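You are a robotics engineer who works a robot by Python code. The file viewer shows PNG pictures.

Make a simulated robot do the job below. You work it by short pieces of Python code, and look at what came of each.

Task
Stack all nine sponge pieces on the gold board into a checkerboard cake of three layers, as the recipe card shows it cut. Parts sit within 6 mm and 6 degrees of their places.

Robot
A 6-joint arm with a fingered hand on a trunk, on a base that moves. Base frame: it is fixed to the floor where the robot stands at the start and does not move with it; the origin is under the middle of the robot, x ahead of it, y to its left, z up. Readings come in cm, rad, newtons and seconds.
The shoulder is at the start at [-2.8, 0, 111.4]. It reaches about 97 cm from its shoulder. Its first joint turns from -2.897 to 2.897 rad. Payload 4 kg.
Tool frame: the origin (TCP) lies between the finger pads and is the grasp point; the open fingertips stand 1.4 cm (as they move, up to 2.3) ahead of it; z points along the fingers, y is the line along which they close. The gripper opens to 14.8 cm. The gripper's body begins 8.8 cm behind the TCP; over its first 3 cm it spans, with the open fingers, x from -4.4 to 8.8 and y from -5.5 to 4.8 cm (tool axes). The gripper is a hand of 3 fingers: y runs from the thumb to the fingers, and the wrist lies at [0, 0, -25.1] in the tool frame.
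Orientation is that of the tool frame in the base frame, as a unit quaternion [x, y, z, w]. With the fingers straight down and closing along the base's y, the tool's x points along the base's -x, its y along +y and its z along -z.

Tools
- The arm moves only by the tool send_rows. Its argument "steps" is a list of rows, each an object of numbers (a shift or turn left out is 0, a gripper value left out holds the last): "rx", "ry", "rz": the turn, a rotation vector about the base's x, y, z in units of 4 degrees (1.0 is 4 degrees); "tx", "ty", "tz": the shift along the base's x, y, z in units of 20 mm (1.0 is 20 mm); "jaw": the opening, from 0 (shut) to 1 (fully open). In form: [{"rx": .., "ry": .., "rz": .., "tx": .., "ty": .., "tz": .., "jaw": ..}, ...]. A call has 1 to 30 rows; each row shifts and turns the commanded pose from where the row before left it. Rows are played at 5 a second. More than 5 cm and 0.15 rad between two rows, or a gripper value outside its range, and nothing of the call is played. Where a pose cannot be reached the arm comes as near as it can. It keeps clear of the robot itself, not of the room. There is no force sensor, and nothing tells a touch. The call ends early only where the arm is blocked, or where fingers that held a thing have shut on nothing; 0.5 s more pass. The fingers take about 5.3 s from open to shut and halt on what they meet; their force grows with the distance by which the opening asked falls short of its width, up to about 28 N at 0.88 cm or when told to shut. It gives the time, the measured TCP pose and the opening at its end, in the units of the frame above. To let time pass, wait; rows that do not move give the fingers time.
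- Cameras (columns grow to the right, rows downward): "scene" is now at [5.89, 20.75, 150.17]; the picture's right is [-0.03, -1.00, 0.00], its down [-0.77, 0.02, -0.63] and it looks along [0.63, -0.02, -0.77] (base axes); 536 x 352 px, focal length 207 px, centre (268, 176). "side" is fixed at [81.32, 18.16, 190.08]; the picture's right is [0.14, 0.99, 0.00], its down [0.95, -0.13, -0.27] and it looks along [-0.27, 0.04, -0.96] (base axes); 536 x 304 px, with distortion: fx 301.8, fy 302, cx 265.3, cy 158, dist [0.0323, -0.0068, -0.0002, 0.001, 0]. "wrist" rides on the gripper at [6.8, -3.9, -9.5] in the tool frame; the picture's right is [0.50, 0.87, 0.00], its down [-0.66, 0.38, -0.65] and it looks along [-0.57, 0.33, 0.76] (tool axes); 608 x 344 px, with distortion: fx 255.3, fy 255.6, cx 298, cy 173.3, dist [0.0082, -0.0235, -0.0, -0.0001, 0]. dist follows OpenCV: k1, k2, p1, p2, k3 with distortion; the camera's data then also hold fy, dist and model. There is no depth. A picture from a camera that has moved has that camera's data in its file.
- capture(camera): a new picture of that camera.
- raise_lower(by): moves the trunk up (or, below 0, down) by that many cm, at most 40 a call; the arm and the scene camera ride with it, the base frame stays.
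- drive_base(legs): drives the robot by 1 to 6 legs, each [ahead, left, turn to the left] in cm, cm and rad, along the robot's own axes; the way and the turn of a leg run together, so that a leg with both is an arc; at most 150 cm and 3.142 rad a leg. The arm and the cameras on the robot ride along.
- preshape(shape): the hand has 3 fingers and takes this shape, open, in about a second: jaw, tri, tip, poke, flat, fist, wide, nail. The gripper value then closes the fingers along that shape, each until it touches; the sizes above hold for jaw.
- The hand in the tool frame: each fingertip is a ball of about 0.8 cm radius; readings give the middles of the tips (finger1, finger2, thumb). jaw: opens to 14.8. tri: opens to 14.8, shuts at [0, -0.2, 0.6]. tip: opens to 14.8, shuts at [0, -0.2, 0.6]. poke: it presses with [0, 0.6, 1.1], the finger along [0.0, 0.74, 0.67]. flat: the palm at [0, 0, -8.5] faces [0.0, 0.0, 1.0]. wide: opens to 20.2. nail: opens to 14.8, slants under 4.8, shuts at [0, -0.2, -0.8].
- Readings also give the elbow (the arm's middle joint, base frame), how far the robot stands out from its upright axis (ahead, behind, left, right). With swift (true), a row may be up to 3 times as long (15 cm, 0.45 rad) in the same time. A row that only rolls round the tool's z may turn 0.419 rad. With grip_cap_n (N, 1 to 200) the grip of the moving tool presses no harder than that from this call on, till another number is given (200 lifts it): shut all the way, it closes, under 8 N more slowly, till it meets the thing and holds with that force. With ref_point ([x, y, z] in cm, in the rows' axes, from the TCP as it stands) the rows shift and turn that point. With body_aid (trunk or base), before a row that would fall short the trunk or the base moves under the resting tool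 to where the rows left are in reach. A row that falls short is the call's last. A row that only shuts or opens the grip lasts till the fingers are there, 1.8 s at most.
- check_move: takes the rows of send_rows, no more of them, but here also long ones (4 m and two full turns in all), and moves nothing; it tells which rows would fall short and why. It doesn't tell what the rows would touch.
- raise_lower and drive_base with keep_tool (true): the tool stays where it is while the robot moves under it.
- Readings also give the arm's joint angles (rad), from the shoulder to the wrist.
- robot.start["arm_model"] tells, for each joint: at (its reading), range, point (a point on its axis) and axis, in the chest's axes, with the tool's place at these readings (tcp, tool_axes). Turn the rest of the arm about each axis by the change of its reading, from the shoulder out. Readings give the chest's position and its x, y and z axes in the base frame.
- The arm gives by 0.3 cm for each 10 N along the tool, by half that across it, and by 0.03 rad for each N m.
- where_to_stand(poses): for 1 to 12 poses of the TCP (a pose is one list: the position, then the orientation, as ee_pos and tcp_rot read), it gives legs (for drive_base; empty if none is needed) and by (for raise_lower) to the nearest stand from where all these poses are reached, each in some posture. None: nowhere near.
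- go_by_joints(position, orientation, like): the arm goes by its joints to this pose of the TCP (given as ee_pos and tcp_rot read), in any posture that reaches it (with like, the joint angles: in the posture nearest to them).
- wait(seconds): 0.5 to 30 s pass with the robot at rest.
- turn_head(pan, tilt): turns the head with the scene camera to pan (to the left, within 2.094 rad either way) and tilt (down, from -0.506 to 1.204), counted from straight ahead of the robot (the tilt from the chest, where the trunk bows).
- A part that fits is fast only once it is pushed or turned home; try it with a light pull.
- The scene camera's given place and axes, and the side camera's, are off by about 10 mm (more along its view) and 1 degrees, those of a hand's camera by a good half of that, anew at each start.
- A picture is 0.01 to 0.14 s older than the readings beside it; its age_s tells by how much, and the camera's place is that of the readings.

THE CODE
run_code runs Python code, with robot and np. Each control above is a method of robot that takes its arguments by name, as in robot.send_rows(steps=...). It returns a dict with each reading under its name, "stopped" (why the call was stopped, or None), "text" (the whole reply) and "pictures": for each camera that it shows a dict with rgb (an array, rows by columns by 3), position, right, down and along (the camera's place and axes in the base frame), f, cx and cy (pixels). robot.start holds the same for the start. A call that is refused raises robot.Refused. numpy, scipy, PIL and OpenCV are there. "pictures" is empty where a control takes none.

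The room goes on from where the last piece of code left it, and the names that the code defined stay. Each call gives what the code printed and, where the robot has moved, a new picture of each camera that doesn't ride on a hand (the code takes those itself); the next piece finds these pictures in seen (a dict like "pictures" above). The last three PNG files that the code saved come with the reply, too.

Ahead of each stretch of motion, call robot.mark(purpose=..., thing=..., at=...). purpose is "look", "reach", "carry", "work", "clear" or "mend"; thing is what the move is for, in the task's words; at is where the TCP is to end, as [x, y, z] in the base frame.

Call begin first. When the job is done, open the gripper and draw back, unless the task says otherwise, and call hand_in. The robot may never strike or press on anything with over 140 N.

Request:
begin()

```text
The code runs in /workdir/runs/start0.
t: 0.0
ee_pos: [26.07, -13.16, 114.43]
tcp_rot: [0.0, 1.0, 0.001, 0.0]
grip_width: 14.78
shape: jaw
fingertips: [[7.08, 4.1, 0.6], [-7.19, 4.16, 0.55], [0.04, -8.14, 0.59]]
joint angles: [0.492, -0.279, 0.0, 2.105, 0.073, 1.19, -2.086]
elbow: [-3.02, 3.14, 148.72]
trunk travel left (down, up): [-26.4, 5.3]
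robot x, y, heading: [-0.19, 0.05, 0.008]
stands out: [34.3, 28.5, 33.7, 26.0]
chest position: [-5.65, -0.2, 111.78]
chest axes: [[0.9897, 0.0, -0.1429], [0.0, 1.0, 0.0], [0.1429, 0.0, 0.9897]]
head pan, tilt: [-0.03, 0.883]
at 0 s; pictures: scene, side
```

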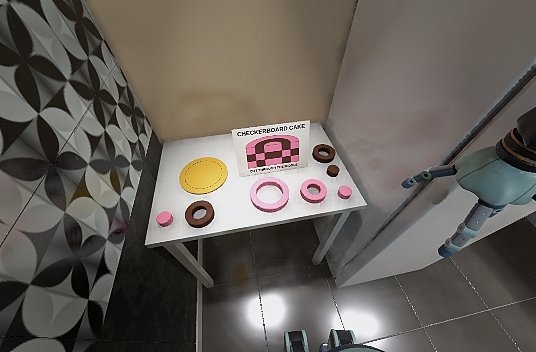

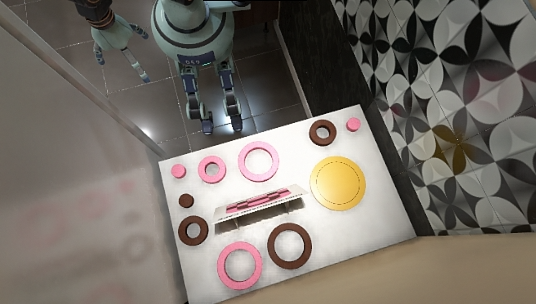

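```python
import numpy as np, cv2
from PIL import Image
s=robot.start
print(s.keys())
print(s['text'] if 'text' in s else '')
print(s['arm_model'])
for k,p in s['pictures'].items():
    print(k,{a:b for a,b in p.items() if a!='rgb'})
def up(img,box,k,name):
    x0,y0,x1,y1=box
    c=img[y0:y1,x0:x1]
    c=cv2.resize(c,None,fx=k,fy=k,interpolation=cv2.INTER_CUBIC)
    Image.fromarray(c).save(name)
up(s['pictures']['scene']['rgb'],(135,105,375,255),5,'a.png')
up(s['pictures']['side']['rgb'],(150,90,420,304),5,'b.png')
up(s['pictures']['scene']['rgb'],(225,115,320,185),12,'c.png')
```

```text
dict_keys(['stopped', 'text', 't', 'ee_pos', 'tcp_rot', 'grip_width', 'shape', 'fingertips', 'joint angles', 'elbow', 'trunk travel left (down, up)', 'robot x, y, heading', 'stands out', 'chest position', 'chest axes', 'head pan, tilt', 'pictures', 'arm_model'])
t: 0.0
ee_pos: [26.07, -13.16, 114.43]
tcp_rot: [0.0, 1.0, 0.001, 0.0]
grip_width: 14.78
shape: jaw
fingertips: [[7.08, 4.1, 0.6], [-7.19, 4.16, 0.55], [0.04, -8.14, 0.59]]
joint angles: [0.492, -0.279, 0.0, 2.105, 0.073, 1.19, -2.086]
elbow: [-3.02, 3.14, 148.72]
trunk travel left (down, up): [-26.4, 5.3]
robot x, y, heading: [-0.19, 0.05, 0.008]
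stands out: [34.3, 28.5, 33.7, 26.0]
chest position: [-5.65, -0.2, 111.78]
chest axes: [[0.9897, 0.0, -0.1429], [0.0, 1.0, 0.0], [0.1429, 0.0, 0.9897]]
head pan, tilt: [-0.03, 0.883]
{'at': [0.49183, -0.27943, 0.0, 2.10504, 0.07278, 1.18997, -2.08567], 'range': [[-2.86234, 2.86234], [-1.46608, 2.05949], [0.0, 0.0], [0.03491, 2.56563], [-2.86234, 2.86234], [-2.00713, 2.00713], [-3.00197, 3.00197]], 'point': [[3.0, 0.0, -16.75], [3.0, 0.0, 0.0], [0.27, 1.46, 10.8], [-2.88, 3.15, 37.04], [7.4, -2.36, 37.93], [27.44, -13.1, 32.0], [28.45, -13.1, 25.07]], 'axis': [[0.0, 0.0, -1.0], [0.4723, 0.8815, 0.0], [0.0, 0.0, 0.0], [0.4723, 0.8815, 0.0], [0.853, -0.457, -0.2521], [0.4872, 0.8705, 0.0704], [0.1432, 0.0, -0.9897]], 'slides': [False, False, False, False, False, False, False], 'tcp': [31.03, -13.1, 7.19], 'tool_axes': [[-0.9897, -0.0001, -0.1432], [-0.0001, 1.0, -0.0001], [0.1432, 0.0, -0.9897]]}
scene {'position': array([  5.89,  20.75, 150.17]), 'right': array([-0.0299, -0.9996,  0.    ]), 'down': array([-0.7729,  0.0231, -0.6341]), 'along': array([ 0.6338, -0.0189, -0.7733]), 'f': 207.1, 'cx': 268.0, 'cy': 176.0, 'age_s': 0.068}
wrist {'position': array([ 19.42, -17.03, 123.88]), 'right': array([-5.009e-01,  8.655e-01, -3.000e-04]), 'down': array([0.6547, 0.3791, 0.6539]), 'along': array([ 0.5661,  0.3274, -0.7566]), 'f': 255.3, 'cx': 298.0, 'cy': 173.3, 'fy': 255.6, 'dist': array([ 0.0082, -0.0235, -0.    , -0.0001,  0.    ]), 'model': 'radial', 'age_s': 0.067}
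side {'position': array([ 81.32,  18.16, 190.08]), 'right': array([0.1359, 0.9907, 0.    ]), 'down': array([ 0.9539, -0.1309, -0.27  ]), 'along': array([-0.2675,  0.0367, -0.9628]), 'f': 301.8, 'cx': 265.3, 'cy': 158.0, 'fy': 302.0, 'dist': array([ 0.0323, -0.0068, -0.0002,  0.001 ,  0.    ]), 'model': 'radial', 'age_s': 0.075}
at 0 s; pictures: a.png, b.png, c.png
```

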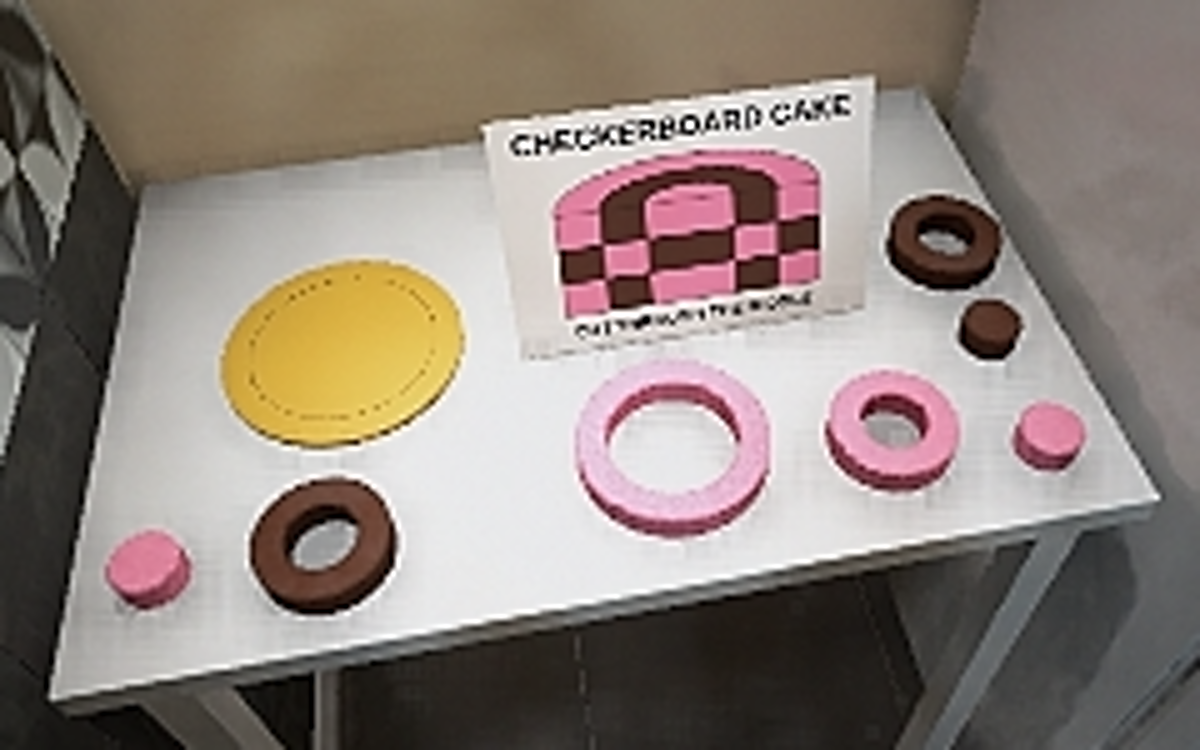

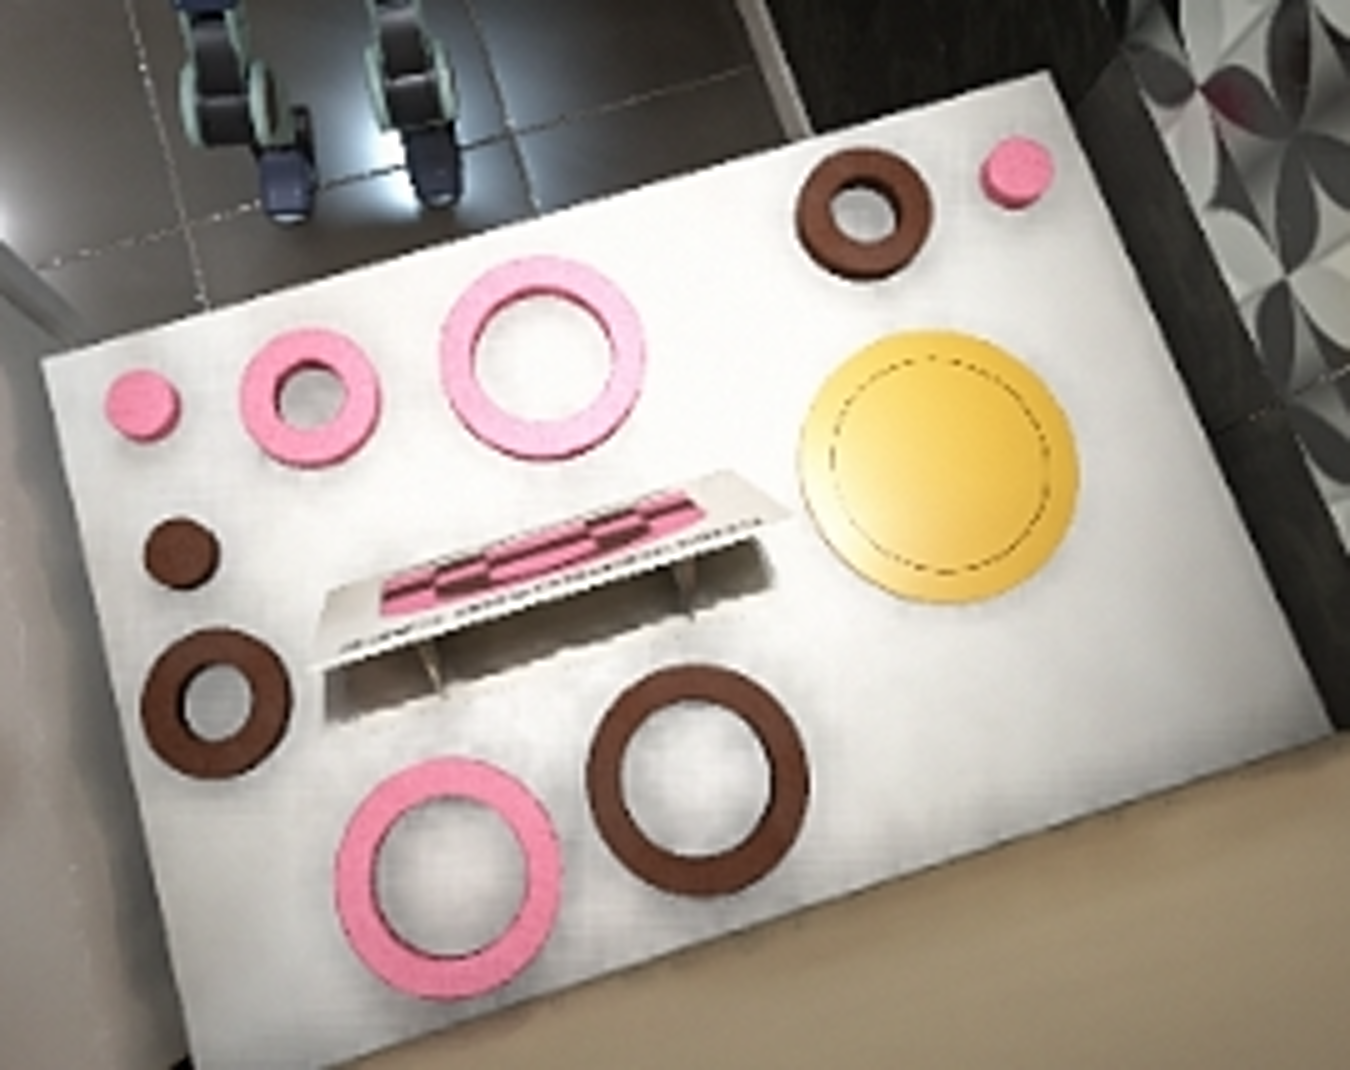

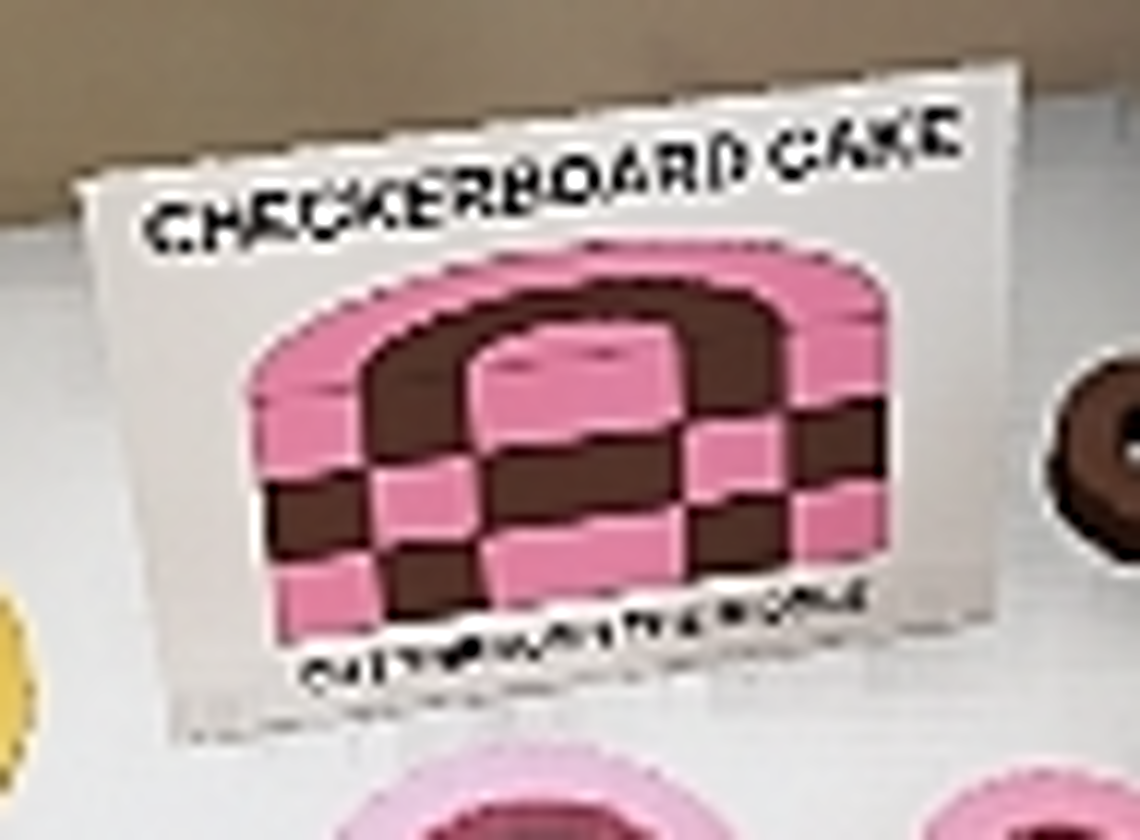

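```python
from scipy.spatial.transform import Rotation as Rot
from scipy.optimize import least_squares
def camR(p): return np.array([p['right'],p['down'],p['along']]).T
def Kd(p):
    K=np.array([[p['f'],0,p['cx']],[0,p.get('fy',p['f']),p['cy']],[0,0,1.]])
    return K,np.array(p.get('dist',np.zeros(5)),float)
def rays(p,uv):
    K,d=Kd(p)
    uv=np.asarray(uv,float).reshape(-1,1,2)
    n=cv2.undistortPoints(uv,K,d).reshape(-1,2)
    v=np.c_[n,np.ones(len(n))]@camR(p).T
    return v/np.linalg.norm(v,axis=1)[:,None]
def proj(p,X):
    K,d=Kd(p)
    X=np.asarray(X,float).reshape(-1,3)
    c=(X-p['position'])@camR(p)
    uv,_=cv2.projectPoints(c,np.zeros(3),np.zeros(3),K,d)
    return uv.reshape(-1,2)
def onz(p,uv,z):
    v=rays(p,uv);o=np.array(p['position'])
    return o+v*((z-o[2])/v[:,2])[:,None]
def tri(ps,uvs):
    A=np.zeros((3,3));b=np.zeros(3);L=[]
    for p,uv in zip(ps,uvs):
        v=rays(p,uv)[0];M=np.eye(3)-np.outer(v,v);A+=M;b+=M@p['position'];L.append((M,p['position']))
    X=np.linalg.solve(A,b)
    return X,[np.linalg.norm(M@(X-o)) for M,o in L]
S0=s['pictures']['scene'];D0=s['pictures']['side']
fa=lambda x,y:(135+(x+.5)/5-.5,105+(y+.5)/5-.5)
fb=lambda x,y:(150+(x+.5)/5-.5,90+(y+.5)/5-.5)
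pairs={'tFL':((50,698),(1047,70)),'tFR':((1160,495),(43,359)),
'board':((343,351),(939,465)),'PL1':((673,436),(543,357)),'PM':((893,420),(310,396)),'PS_R':((1050,428),(141,403)),'BS':((991,320),(180,553)),'BM_R':((945,232),(215,703)),'BM_L':((323,537),(865,211)),'PS_L':((146,562),(1019,171)),
'cardTL':((481,125),(795,516)),'cardTR':((876,76),(308,669)),'cardBL':((522,359),(728,469)),'cardBR':((864,309),(328,591))}
for k,(a,b) in pairs.items():
    X,e=tri([S0,D0],[fa(*a),fb(*b)]);print(k,X.round(1),np.round(e,2))
Image.fromarray(s['pictures']['wrist']['rgb']).resize((1216,688)).save('a.png')
up(S0['rgb'],(0,0,536,352),3,'b.png');up(D0['rgb'],(0,0,536,304),3,'c.png')
```

```text
tFL [33.9 62.  80.8] [0.04 0.04]
tFR [ 47.  -17.7  81.9] [0.57 0.57]
board [63.9 47.1 81.2] [0.03 0.03]
PL1 [52.5 19.2 83.6] [0.3 0.3]
PM [53.2  2.  84. ] [0.44 0.44]
PS_R [ 52.  -10.1  84.1] [0.45 0.45]
BS [63.2 -8.  84.2] [0.46 0.46]
BM_R [73.8 -6.2 84.4] [0.42 0.42]
BM_L [44.5 44.9 83.3] [0.09 0.09]
PS_L [42.8 57.1 83.2] [0.04 0.04]
cardTL [ 69.   32.8 101.2] [0.01 0.01]
cardTR [ 73.8   2.9 101.4] [0.56 0.56]
cardBL [62.2 31.6 81.7] [0.15 0.15]
cardBR [67.   1.8 81.7] [0.35 0.35]
at 0 s; pictures: a.png, b.png, c.png
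```

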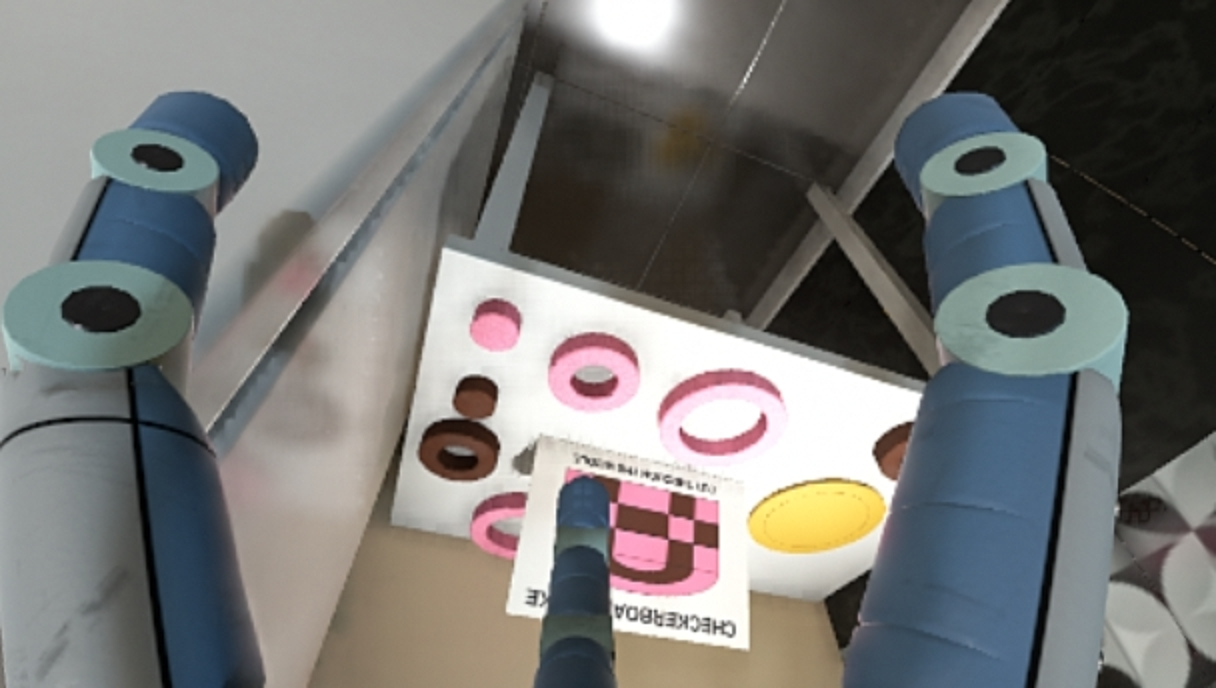

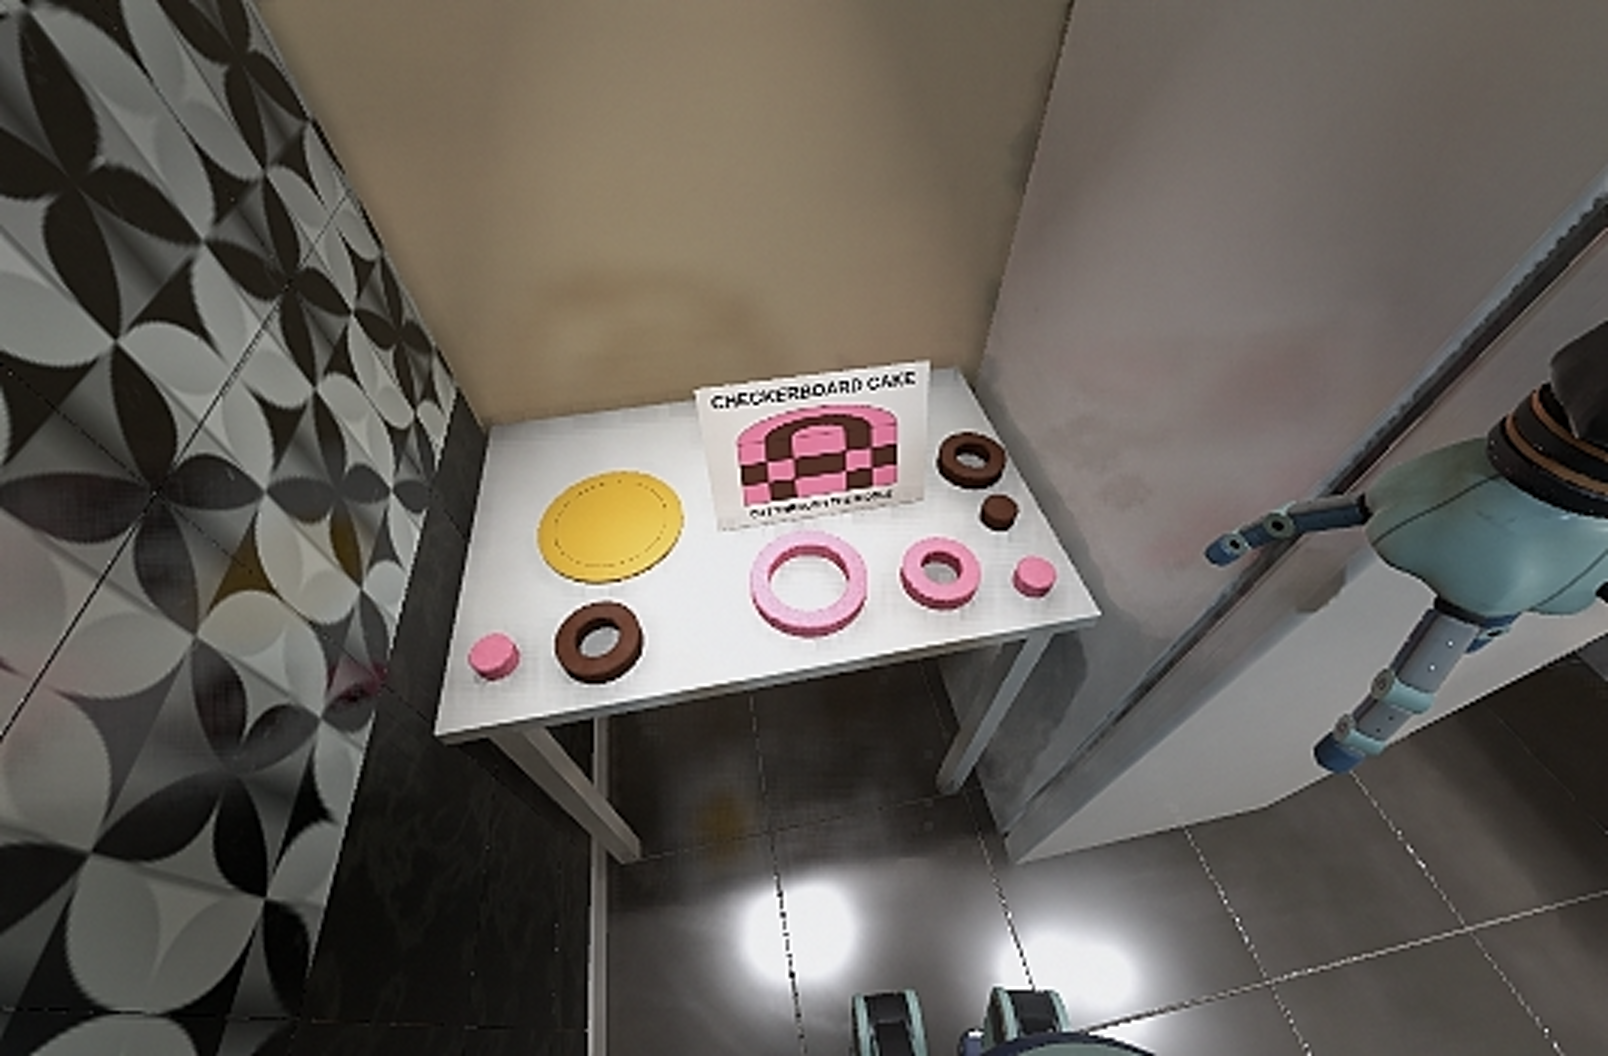

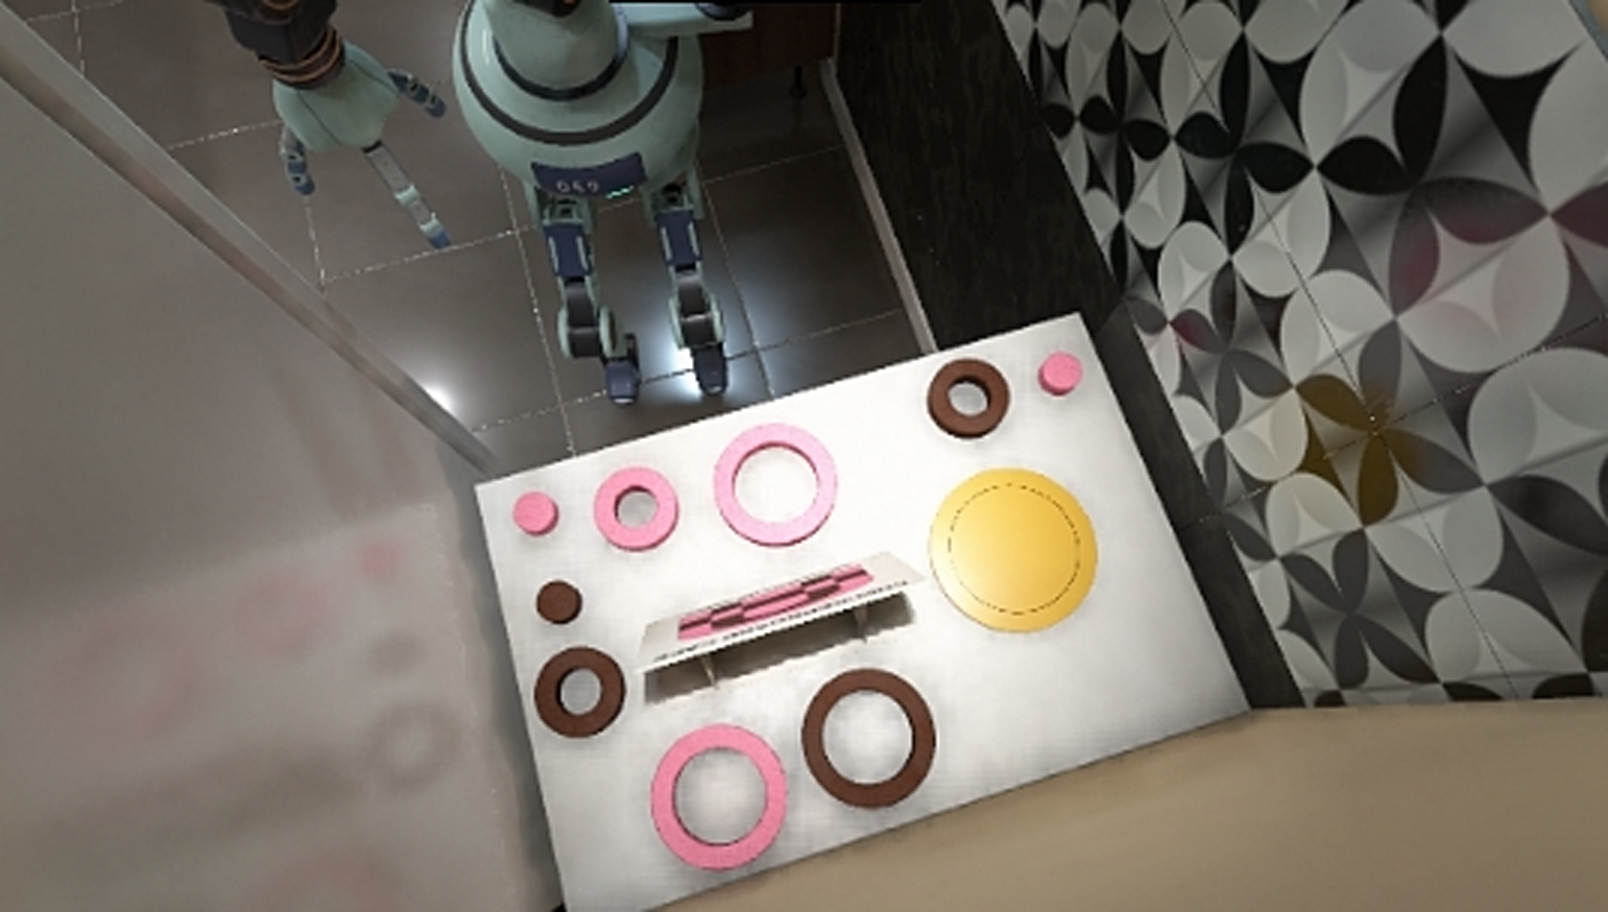

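```python
from scipy.ndimage import map_coordinates, gaussian_filter1d
W0=s['pictures']['wrist']
zt=81.2
for k,b in {'PL2':(448,877),'BL':(698,779)}.items(): print(k,onz(D0,[fb(*b)],zt+2.8).round(1))
for k,b in {'tBL':(1335,733),'backedge':(320,1068),'rightedge':(190,1060),'foot1':(441,697),'foot2':(693,620)}.items(): print(k,onz(D0,[fb(*b)],zt).round(1))
f3=lambda x,y:((x+.5)/3-.5,(y+.5)/3-.5)
print('block corner floor',onz(S0,[f3(1015,862),f3(1265,806)],0).round(1))
print('left wall floor',onz(S0,[f3(606,1040),f3(606,730)],0).round(1),onz(D0,[f3(822,65),f3(922,350)],0).round(1))
print('knee',tri([S0,D0],[f3(885,993),f3(697,345)]),tri([S0,D0],[f3(1025,990),f3(585,358)]))
print('feet',onz(D0,[f3(622,402),f3(712,393)],2).round(1))
for z in (70,80,90,100): print('belly',z,onz(D0,[f3(597,203),f3(453,70),f3(703,70)],z).round(1),onz(S0,[f3(1070,1035)],z).round(1))
up(S0['rgb'],(390,100,536,270),7,'a.png')
up(D0['rgb'],(70,0,250,145),7,'b.png')
```

```text
PL2 [[87.1  8.6 84. ]]
BL [[83.2 26.  84. ]]
tBL [[86.  70.3 81.2]]
backedge [[97.7 -1.2 81.2]]
rightedge [[96.1 -9.6 81.2]]
foot1 [[75.4  9.2 81.2]]
foot2 [[72.5 27.6 81.2]]
block corner floor [[ 34.1 -25.7   0. ]
 [ 43.9 -85.7   0. ]]
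left wall floor [[ 6.8 57.9  0. ]
 [66.3 68.1  0. ]] [[-75.1  45.9   0. ]
 [  3.3  57.5   0. ]]
knee (array([10.79339175,  8.89678282, 34.68813903]), [np.float64(0.22016922281580706), np.float64(0.22016922281580695)]) (array([ 10.55780202, -11.93655033,  34.75224536]), [np.float64(0.31462559219531533), np.float64(0.3146255921953149)])
feet [[  7.3 -10.6   2. ]
 [  7.9   9.3   2. ]]
belly 70 [[  2.   -1.2  70. ]
 [-24.2 -21.5  70. ]
 [-19.1  17.1  70. ]] [[ 5.4 -5.8 70. ]]
belly 80 [[  8.6   0.4  80. ]
 [-15.4 -18.2  80. ]
 [-10.8  17.2  80. ]] [[ 5.4 -2.5 80. ]]
belly 90 [[ 15.2   2.   90. ]
 [ -6.6 -14.9  90. ]
 [ -2.4  17.3  90. ]] [[ 5.5  0.9 90. ]]
belly 100 [[ 21.8   3.6 100. ]
 [  2.2 -11.6 100. ]
 [  6.   17.4 100. ]] [[  5.6   4.2 100. ]]
at 0 s; pictures: a.png, b.png
```

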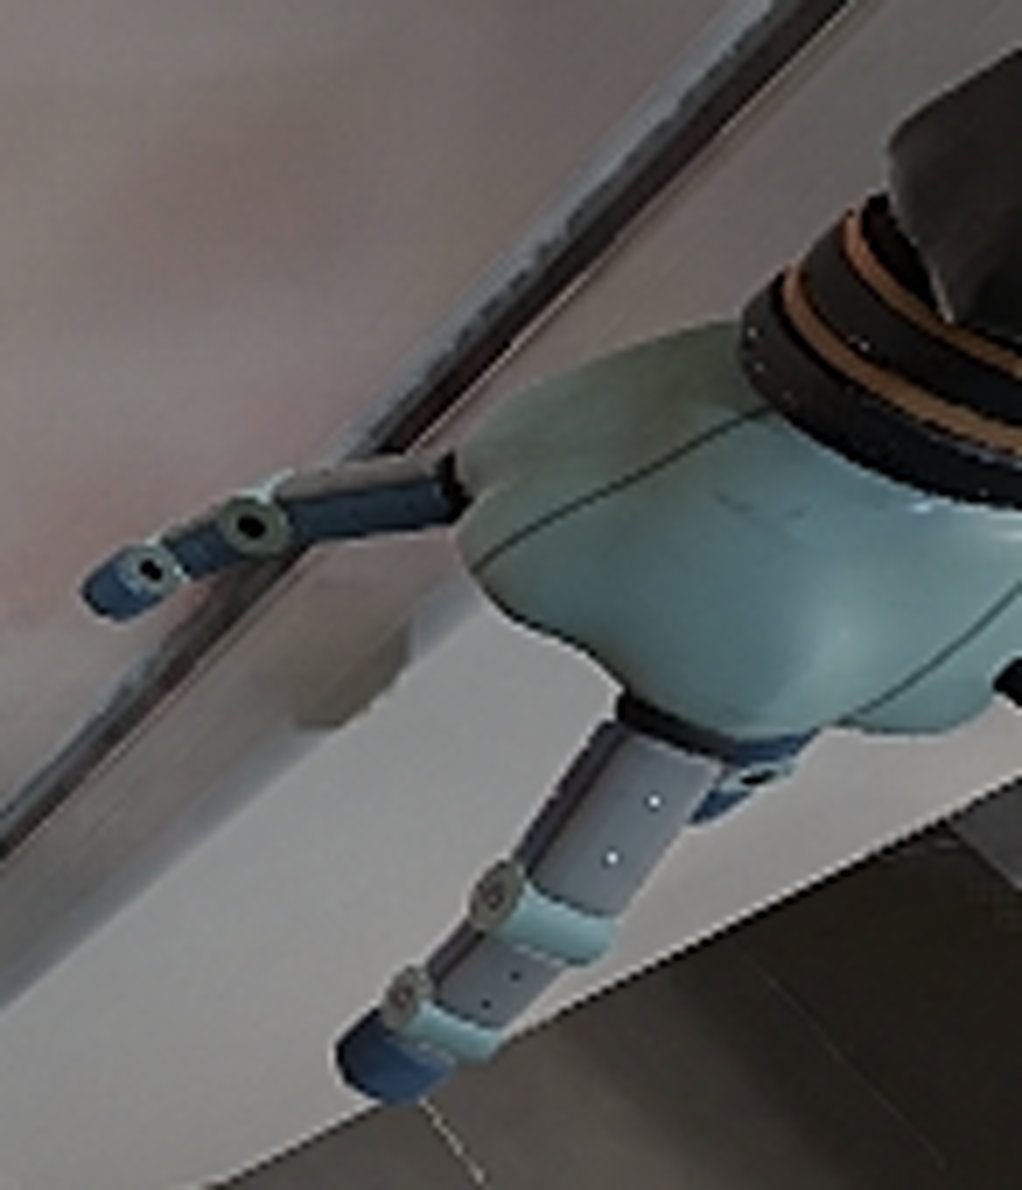

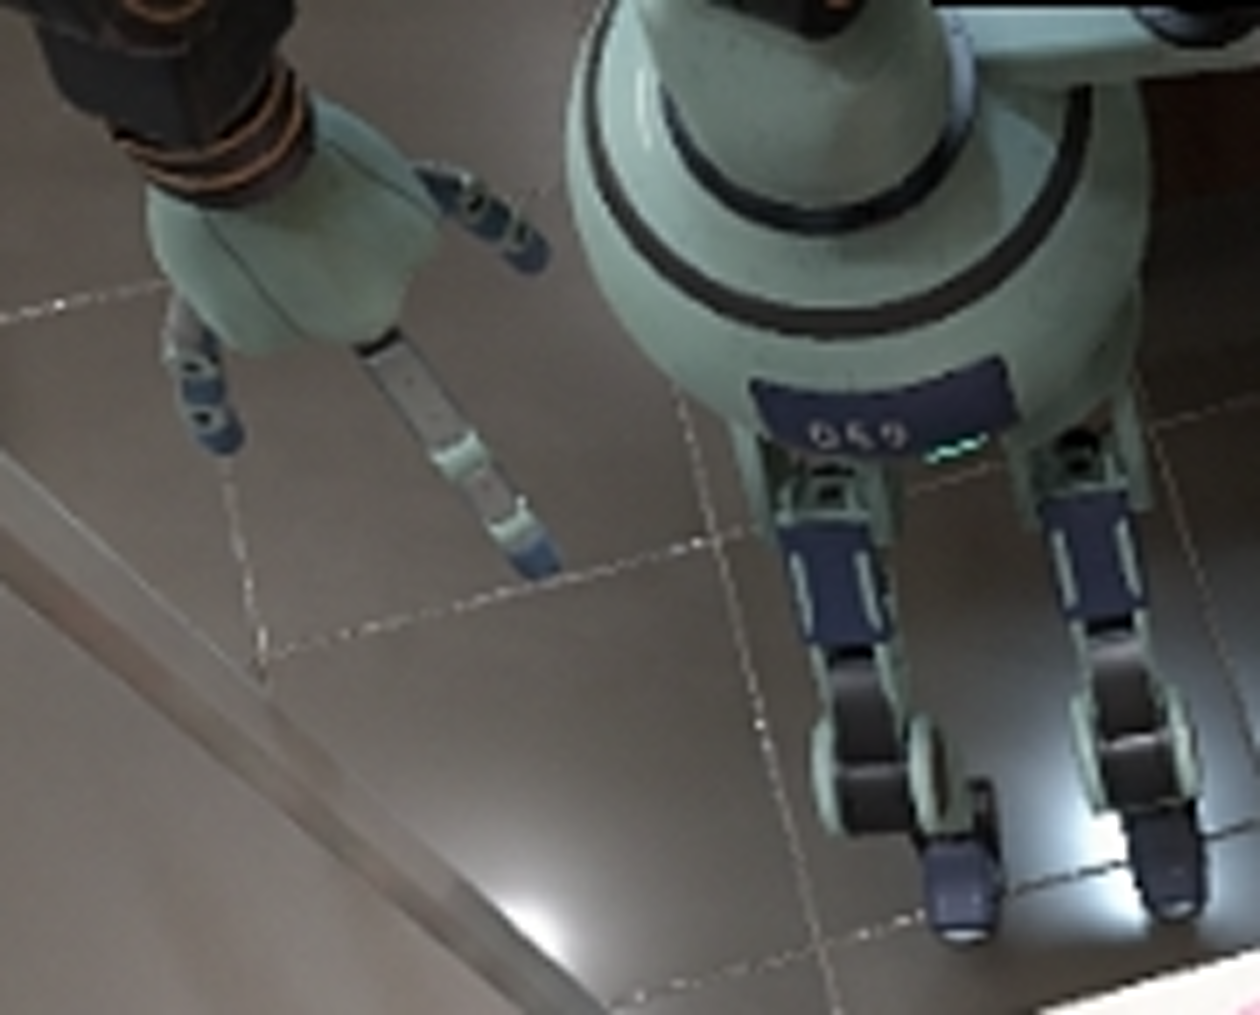

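```python
import copy
# world model
G={'zt':81.0,'h':2.7,'RL':7.5,'rL':5.1,'RM':5.0,'rM':2.6,'RS':2.5,'RB':10.2,'hB':0.4}
P={'PL1':[52.5,19.2],'PM':[53.2,2.0],'PSR':[52,-10.1],'BS':[63.2,-8],'BMR':[73.8,-6.2],'BML':[44.5,44.9],'PSL':[42.8,57.1],'PL2':[87.1,8.6],'BL':[83.2,26.],'board':[63.9,47.1]}
def kind(n): return 'B' if n.startswith('board') else n[1]
LEV={}   # piece-state name -> layer on board
def solid(n,P,G):
    k=kind(n);c=np.array(P[n][:2])
    if k=='B': return c,G['RB'],0,G['zt'],G['zt']+G['hB']
    z0=G['zt'] if n not in LEV else G['zt']+G['hB']+LEV[n]*G['h']
    return c,G['R'+k],G.get('r'+k,0),z0,z0+G['h']
CAL={'scene':np.zeros(6),'side':np.zeros(6),'wrist':np.zeros(6)}
def fix(p,cam,CAL_=None):
    c=(CAL_ or CAL)[cam];R=camR(p);q=dict(p)
    u,_,vt=np.linalg.svd(R);R=u@vt
    q['position']=np.array(p['position'])+R@c[:3]
    R2=R@Rot.from_rotvec(np.radians(c[3:6])).as_matrix()
    q['right'],q['down'],q['along']=R2.T
    return q
CARD=np.array([[69,32.8,101.2],[73.8,2.9,101.4],[67,1.8,81.3],[62.2,31.6,81.3]])
def blocked(X,o,sols):
    b=np.zeros(len(X),bool);d=o-X
    for c,R,r,z0,z1 in sols:
        for z in np.linspace(z0+.02,z1-.02,14):
            t=(z-X[:,2])/d[:,2];Y=X+d*t[:,None];q=np.linalg.norm(Y[:,:2]-c,axis=1)
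            b|=(z-X[:,2]>0.15)&(q<R+0.01)&(q>r-0.01)
    return b
def circ(n,e,P,G):
    c,R,r,z0,z1=solid(n,P,G)
    return c,(R if e[0]=='o' else r),(z1 if e[1]=='t' else z0)
def handmask(rgb):
    f=cv2.GaussianBlur(rgb,(0,0),1).astype(int)
    m=((f[...,2]-f[...,0]>14)&(f[...,1]-f[...,0]>4))|(f[...,1]-f[...,0]>12)
    return cv2.dilate(m.astype(np.uint8),np.ones((7,7),np.uint8))>0
def edges(v,win=3,names=None,thr=12):
    p=fix(v['p'],v['cam']);img=p['rgb'].astype(float);H,Wd=img.shape[:2];out=[]
    sols=[solid(n,P,G) for n in v['names']]
    mask=handmask(p['rgb']).astype(np.uint8)
    if v.get('mask') is not None: mask|=v['mask'].astype(np.uint8)
    o=p['position'];e1=CARD[1]-CARD[0];e2=CARD[3]-CARD[0];nn=np.cross(e1,e2)
    for n in (names or v.get('use') or v['names']):
        for e in (['ot','ob'] if kind(n)=='S' else ['ot'] if kind(n)=='B' else ['ot','ob','it','ib']):
            c,R,z=circ(n,e,P,G)
            dist=np.linalg.norm(np.r_[c,z]-o);N=int(np.clip(2*np.pi*R*p['f']/dist/2.5,24,120))
            a=np.arange(N)*2*np.pi/N;u=np.c_[np.cos(a),np.sin(a)]
            X=np.c_[c+R*u,np.full(N,z)]
            cc=(X-o)@camR(p);ok=(cc[:,2]>2)&(np.abs(cc[:,0])<1.35*cc[:,2])&(np.abs(cc[:,1])<0.9*cc[:,2])
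            if not ok.any(): continue
            ok&=~blocked(X,o,sols)
            t=((CARD[0]-X)@nn)/((o-X)@nn);Y=X+(o-X)*t[:,None]-CARD[0]
            aa=Y@e1/(e1@e1);bb=Y@e2/(e2@e2)
            ok&=~((t>0)&(t<1)&(aa>-.05)&(aa<1.05)&(bb>-.08)&(bb<1.05))
            uv=proj(p,X);T=proj(p,X+0.01*np.c_[-u[:,1],u[:,0],np.zeros(N)])-uv
            nr=np.c_[T[:,1],-T[:,0]];nr/=np.linalg.norm(nr,axis=1)[:,None]+1e-12
            facing=((o[:2]-X[:,:2])*u).sum(1)*(1 if e[0]=='o' else -1)>0
            _,_,z2=circ(n,e[0]+('b' if e[1]=='t' else 't'),P,G)
            sep=np.abs(((proj(p,np.c_[X[:,:2],np.full(N,z2)])-uv)*nr).sum(1))
            if e[1]=='b': ok&=facing
            elif kind(n)!='B': ok&=~(facing&(sep<win+2.5))
            ts=np.arange(-win-1.5,win+1.51,.25)
            for i in np.where(ok)[0]:
                pts=uv[i]+ts[:,None]*nr[i]
                if pts.min()<1 or pts[:,0].max()>Wd-2 or pts[:,1].max()>H-2: continue
                if mask[pts[:,1].round().astype(int),pts[:,0].round().astype(int)].any(): continue
                pr=np.stack([map_coordinates(img[...,k],[pts[:,1],pts[:,0]],order=1) for k in range(3)],1)
                g=np.linalg.norm(gaussian_filter1d(pr,2.0,axis=0,order=1,mode='nearest'),axis=1)*4
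                j=6+np.argmax(g[6:-6])
                if g[j]<thr or g[j]<g[j-1] or g[j]<g[j+1]: continue
                dj=0.5*(g[j-1]-g[j+1])/(g[j-1]-2*g[j]+g[j+1]-1e-9)
                ee='ob' if (kind(n)=='B' and facing[i]) else e
                out.append((n,ee,uv[i]+(ts[j]+dj*.25)*nr[i],not(facing[i] and ee[1]=='t')))
    grp={}
    for n,e,q,sil in out: grp.setdefault((n,e),[]).append(np.r_[q,sil])
    K,d=Kd(p)
    v['E']={k:np.array(q) for k,q in grp.items()}
    v['N']={k:np.c_[cv2.undistortPoints(q[:,:2].reshape(-1,1,2).copy(),K,d).reshape(-1,2),np.ones(len(q))] for k,q in v['E'].items()}
BIAS={'scene':0.,'side':0.,'wrist':0.}
def resid(v,P,G,CAL_,B,dv=None):
    p=fix(v['p'],v['cam'],CAL_);R=camR(p);o=p['position'];out=[]
    if dv is not None: o=o+dv[:3];R=Rot.from_rotvec(np.radians(dv[3:])).as_matrix()@R
    for (n,e),nn in v['N'].items():
        c,Rr,z=circ(n,e,P,G)
        d=nn@R.T;t=(z-o[2])/d[:,2];Y=o[:2]+d[:,:2]*t[:,None]-c;q=np.linalg.norm(Y,axis=1);u=Y/q[:,None]
        ud=(u*d[:,:2]).sum(1)/d[:,2]
        gx=t*(u@R[:2,0]-ud*R[2,0]);gy=t*(u@R[:2,1]-ud*R[2,1])
        out.append((q-Rr)/np.hypot(gx,gy)*p['f']-B[v['cam']]*(1 if e[0]=='o' else -1)*v['E'][(n,e)][:,2])
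    return np.concatenate(out) if out else np.zeros(0)
PRI={'scene':np.array([.6,.6,1,.6,.6,.6]),'side':np.array([.6,.6,1,.6,.6,.6]),'wrist':np.array([.35,.35,.55,.35,.35,.35])}
EXTRA=[]
def bundle(V,freeP=None,freeG=None,freeC=('scene','side','wrist'),wob=True,verbose=True):
    freeP=freeP if freeP is not None else sorted({k[0] for v in V for k in v['E']})
    freeG=list(G) if freeG is None else freeG
    x0=np.r_[np.ravel([P[n] for n in freeP]),[G[k] for k in freeG],np.ravel([np.r_[CAL[c],BIAS[c]] for c in freeC])]
    n0=len(x0);mv=[i for i,v in enumerate(V) if wob and v['cam']!='side'];x0=np.r_[x0,np.zeros(6*len(mv))]
    def un(x):
        P_=dict(P);G_=dict(G);C_=dict(CAL);B_=dict(BIAS);i=0
        for n in freeP: P_[n]=x[i:i+2];i+=2
        for k in freeG: G_[k]=x[i];i+=1
        for c in freeC: C_[c]=x[i:i+6];B_[c]=x[i+6];i+=7
        return P_,G_,C_,B_,{j:x[n0+6*a:n0+6*a+6] for a,j in enumerate(mv)}
    def f(x):
        P_,G_,C_,B_,D_=un(x);r=[]
        for i,v in enumerate(V):
            e=resid(v,P_,G_,C_,B_,D_.get(i))/0.4
            r.append(np.sign(e)*np.sqrt(np.log1p(e*e))*0.5)
        r+=[C_[c]/PRI[c] for c in freeC]+[[B_[c]/.3] for c in freeC]+[d/np.array([.04,.04,.04,.08,.08,.08]) for d in D_.values()]+[(x[:n0]-x0[:n0])/10]
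        r+=[fn(P_,G_,C_) for fn in EXTRA]
        return np.concatenate(r)
    o=least_squares(f,x0,max_nfev=40)
    P_,G_,C_,B_,D_=un(o.x);P.update(P_);G.update(G_);CAL.update(C_);BIAS.update(B_)
    sd=np.sqrt(np.diag(np.linalg.inv(o.jac.T@o.jac)));SP,SG,SC,SB,_=un(sd)
    if verbose:
        for n in freeP: print(n,np.round(P[n],2),'+-',np.round(SP[n],2))
        print({k:(round(float(G[k]),2),round(float(SG[k]),2)) for k in freeG})
        for c in freeC: print(c,CAL[c].round(2),SC[c].round(2),round(BIAS[c],2))
        print('med px',[(v['cam'],len(r),round(float(np.median(np.abs(r))),2)) for i,v in enumerate(V) for r in [resid(v,P,G,CAL,BIAS,D_.get(i))] if len(r)])
def show(v,name,box=None,k=3):
    p=fix(v['p'],v['cam']);img=p['rgb'];box=box or (0,0,img.shape[1],img.shape[0]);x0,y0,x1,y1=box
    c=cv2.resize(img[y0:y1,x0:x1],None,fx=k,fy=k,interpolation=cv2.INTER_CUBIC).copy()
    tr=lambda q:tuple(np.round((np.array(q[:2])-[x0,y0]+.5)*k-.5).astype(int).tolist())
    for (n,e),q in v['E'].items():
        cc,R,z=circ(n,e,P,G);Y=onz(p,q[:,:2],z);u=Y[:,:2]-cc;Y[:,:2]=cc+R*u/np.linalg.norm(u,axis=1)[:,None]
        for a in q: cv2.circle(c,tr(a),2,(0,200,0),-1)
        for a in proj(p,Y): cv2.circle(c,tr(a),1,(0,0,255),-1)
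    Image.fromarray(c).save(name)
NOW=list(P)
wm=np.zeros((344,608),np.uint8);cv2.fillPoly(wm,[np.array([[468,180],[418,344],[608,344],[608,180]])],1)
V=[{'cam':'scene','p':S0,'names':list(NOW)},{'cam':'side','p':D0,'names':list(NOW)},{'cam':'wrist','p':W0,'names':list(NOW),'mask':wm}]
for w in (5,3,2,1.5):
    for v in V: edges(v,w)
    bundle(V,verbose=(w==1.5))
show(V[0],'a.png',(135,105,375,255),5);show(V[1],'b.png',(150,90,420,304),5);show(V[2],'c.png',(180,110,480,330),4)
```

```text
BL [83.44 26.11] +- [0.66 0.49]
BML [44.63 44.69] +- [0.46 0.58]
BMR [74.26 -5.96] +- [0.58 0.39]
BS [63.74 -7.81] +- [0.51 0.37]
PL1 [52.71 19.31] +- [0.45 0.41]
PL2 [87.35  8.69] +- [0.69 0.44]
PM [53.59  2.16] +- [0.44 0.35]
PSL [42.9  56.77] +- [0.49 0.69]
PSR [52.63 -9.93] +- [0.44 0.35]
board [64.05 46.8 ] +- [0.56 0.62]
{'zt': (81.98, 0.63), 'h': (2.4, 0.08), 'RL': (7.51, 0.08), 'rL': (5.13, 0.06), 'RM': (4.96, 0.06), 'rM': (2.58, 0.05), 'RS': (2.44, 0.04), 'RB': (10.11, 0.11), 'hB': (0.49, 0.13)}
scene [-0.08 -0.24  1.24  0.16 -0.22 -0.06] [0.42 0.38 0.5  0.23 0.26 0.23] -0.02
side [-0.08 -0.05 -0.48 -0.14 -0.02 -0.5 ] [0.48 0.5  0.73 0.28 0.25 0.26] 0.05
wrist [ 0.08 -0.1  -0.22 -0.17 -0.28 -0.12] [0.31 0.32 0.43 0.15 0.2  0.21] 0.01
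med px [('scene', 354, 0.12), ('side', 511, 0.13), ('wrist', 505, 0.17)]
at 0 s; pictures: a.png, b.png, c.png
```

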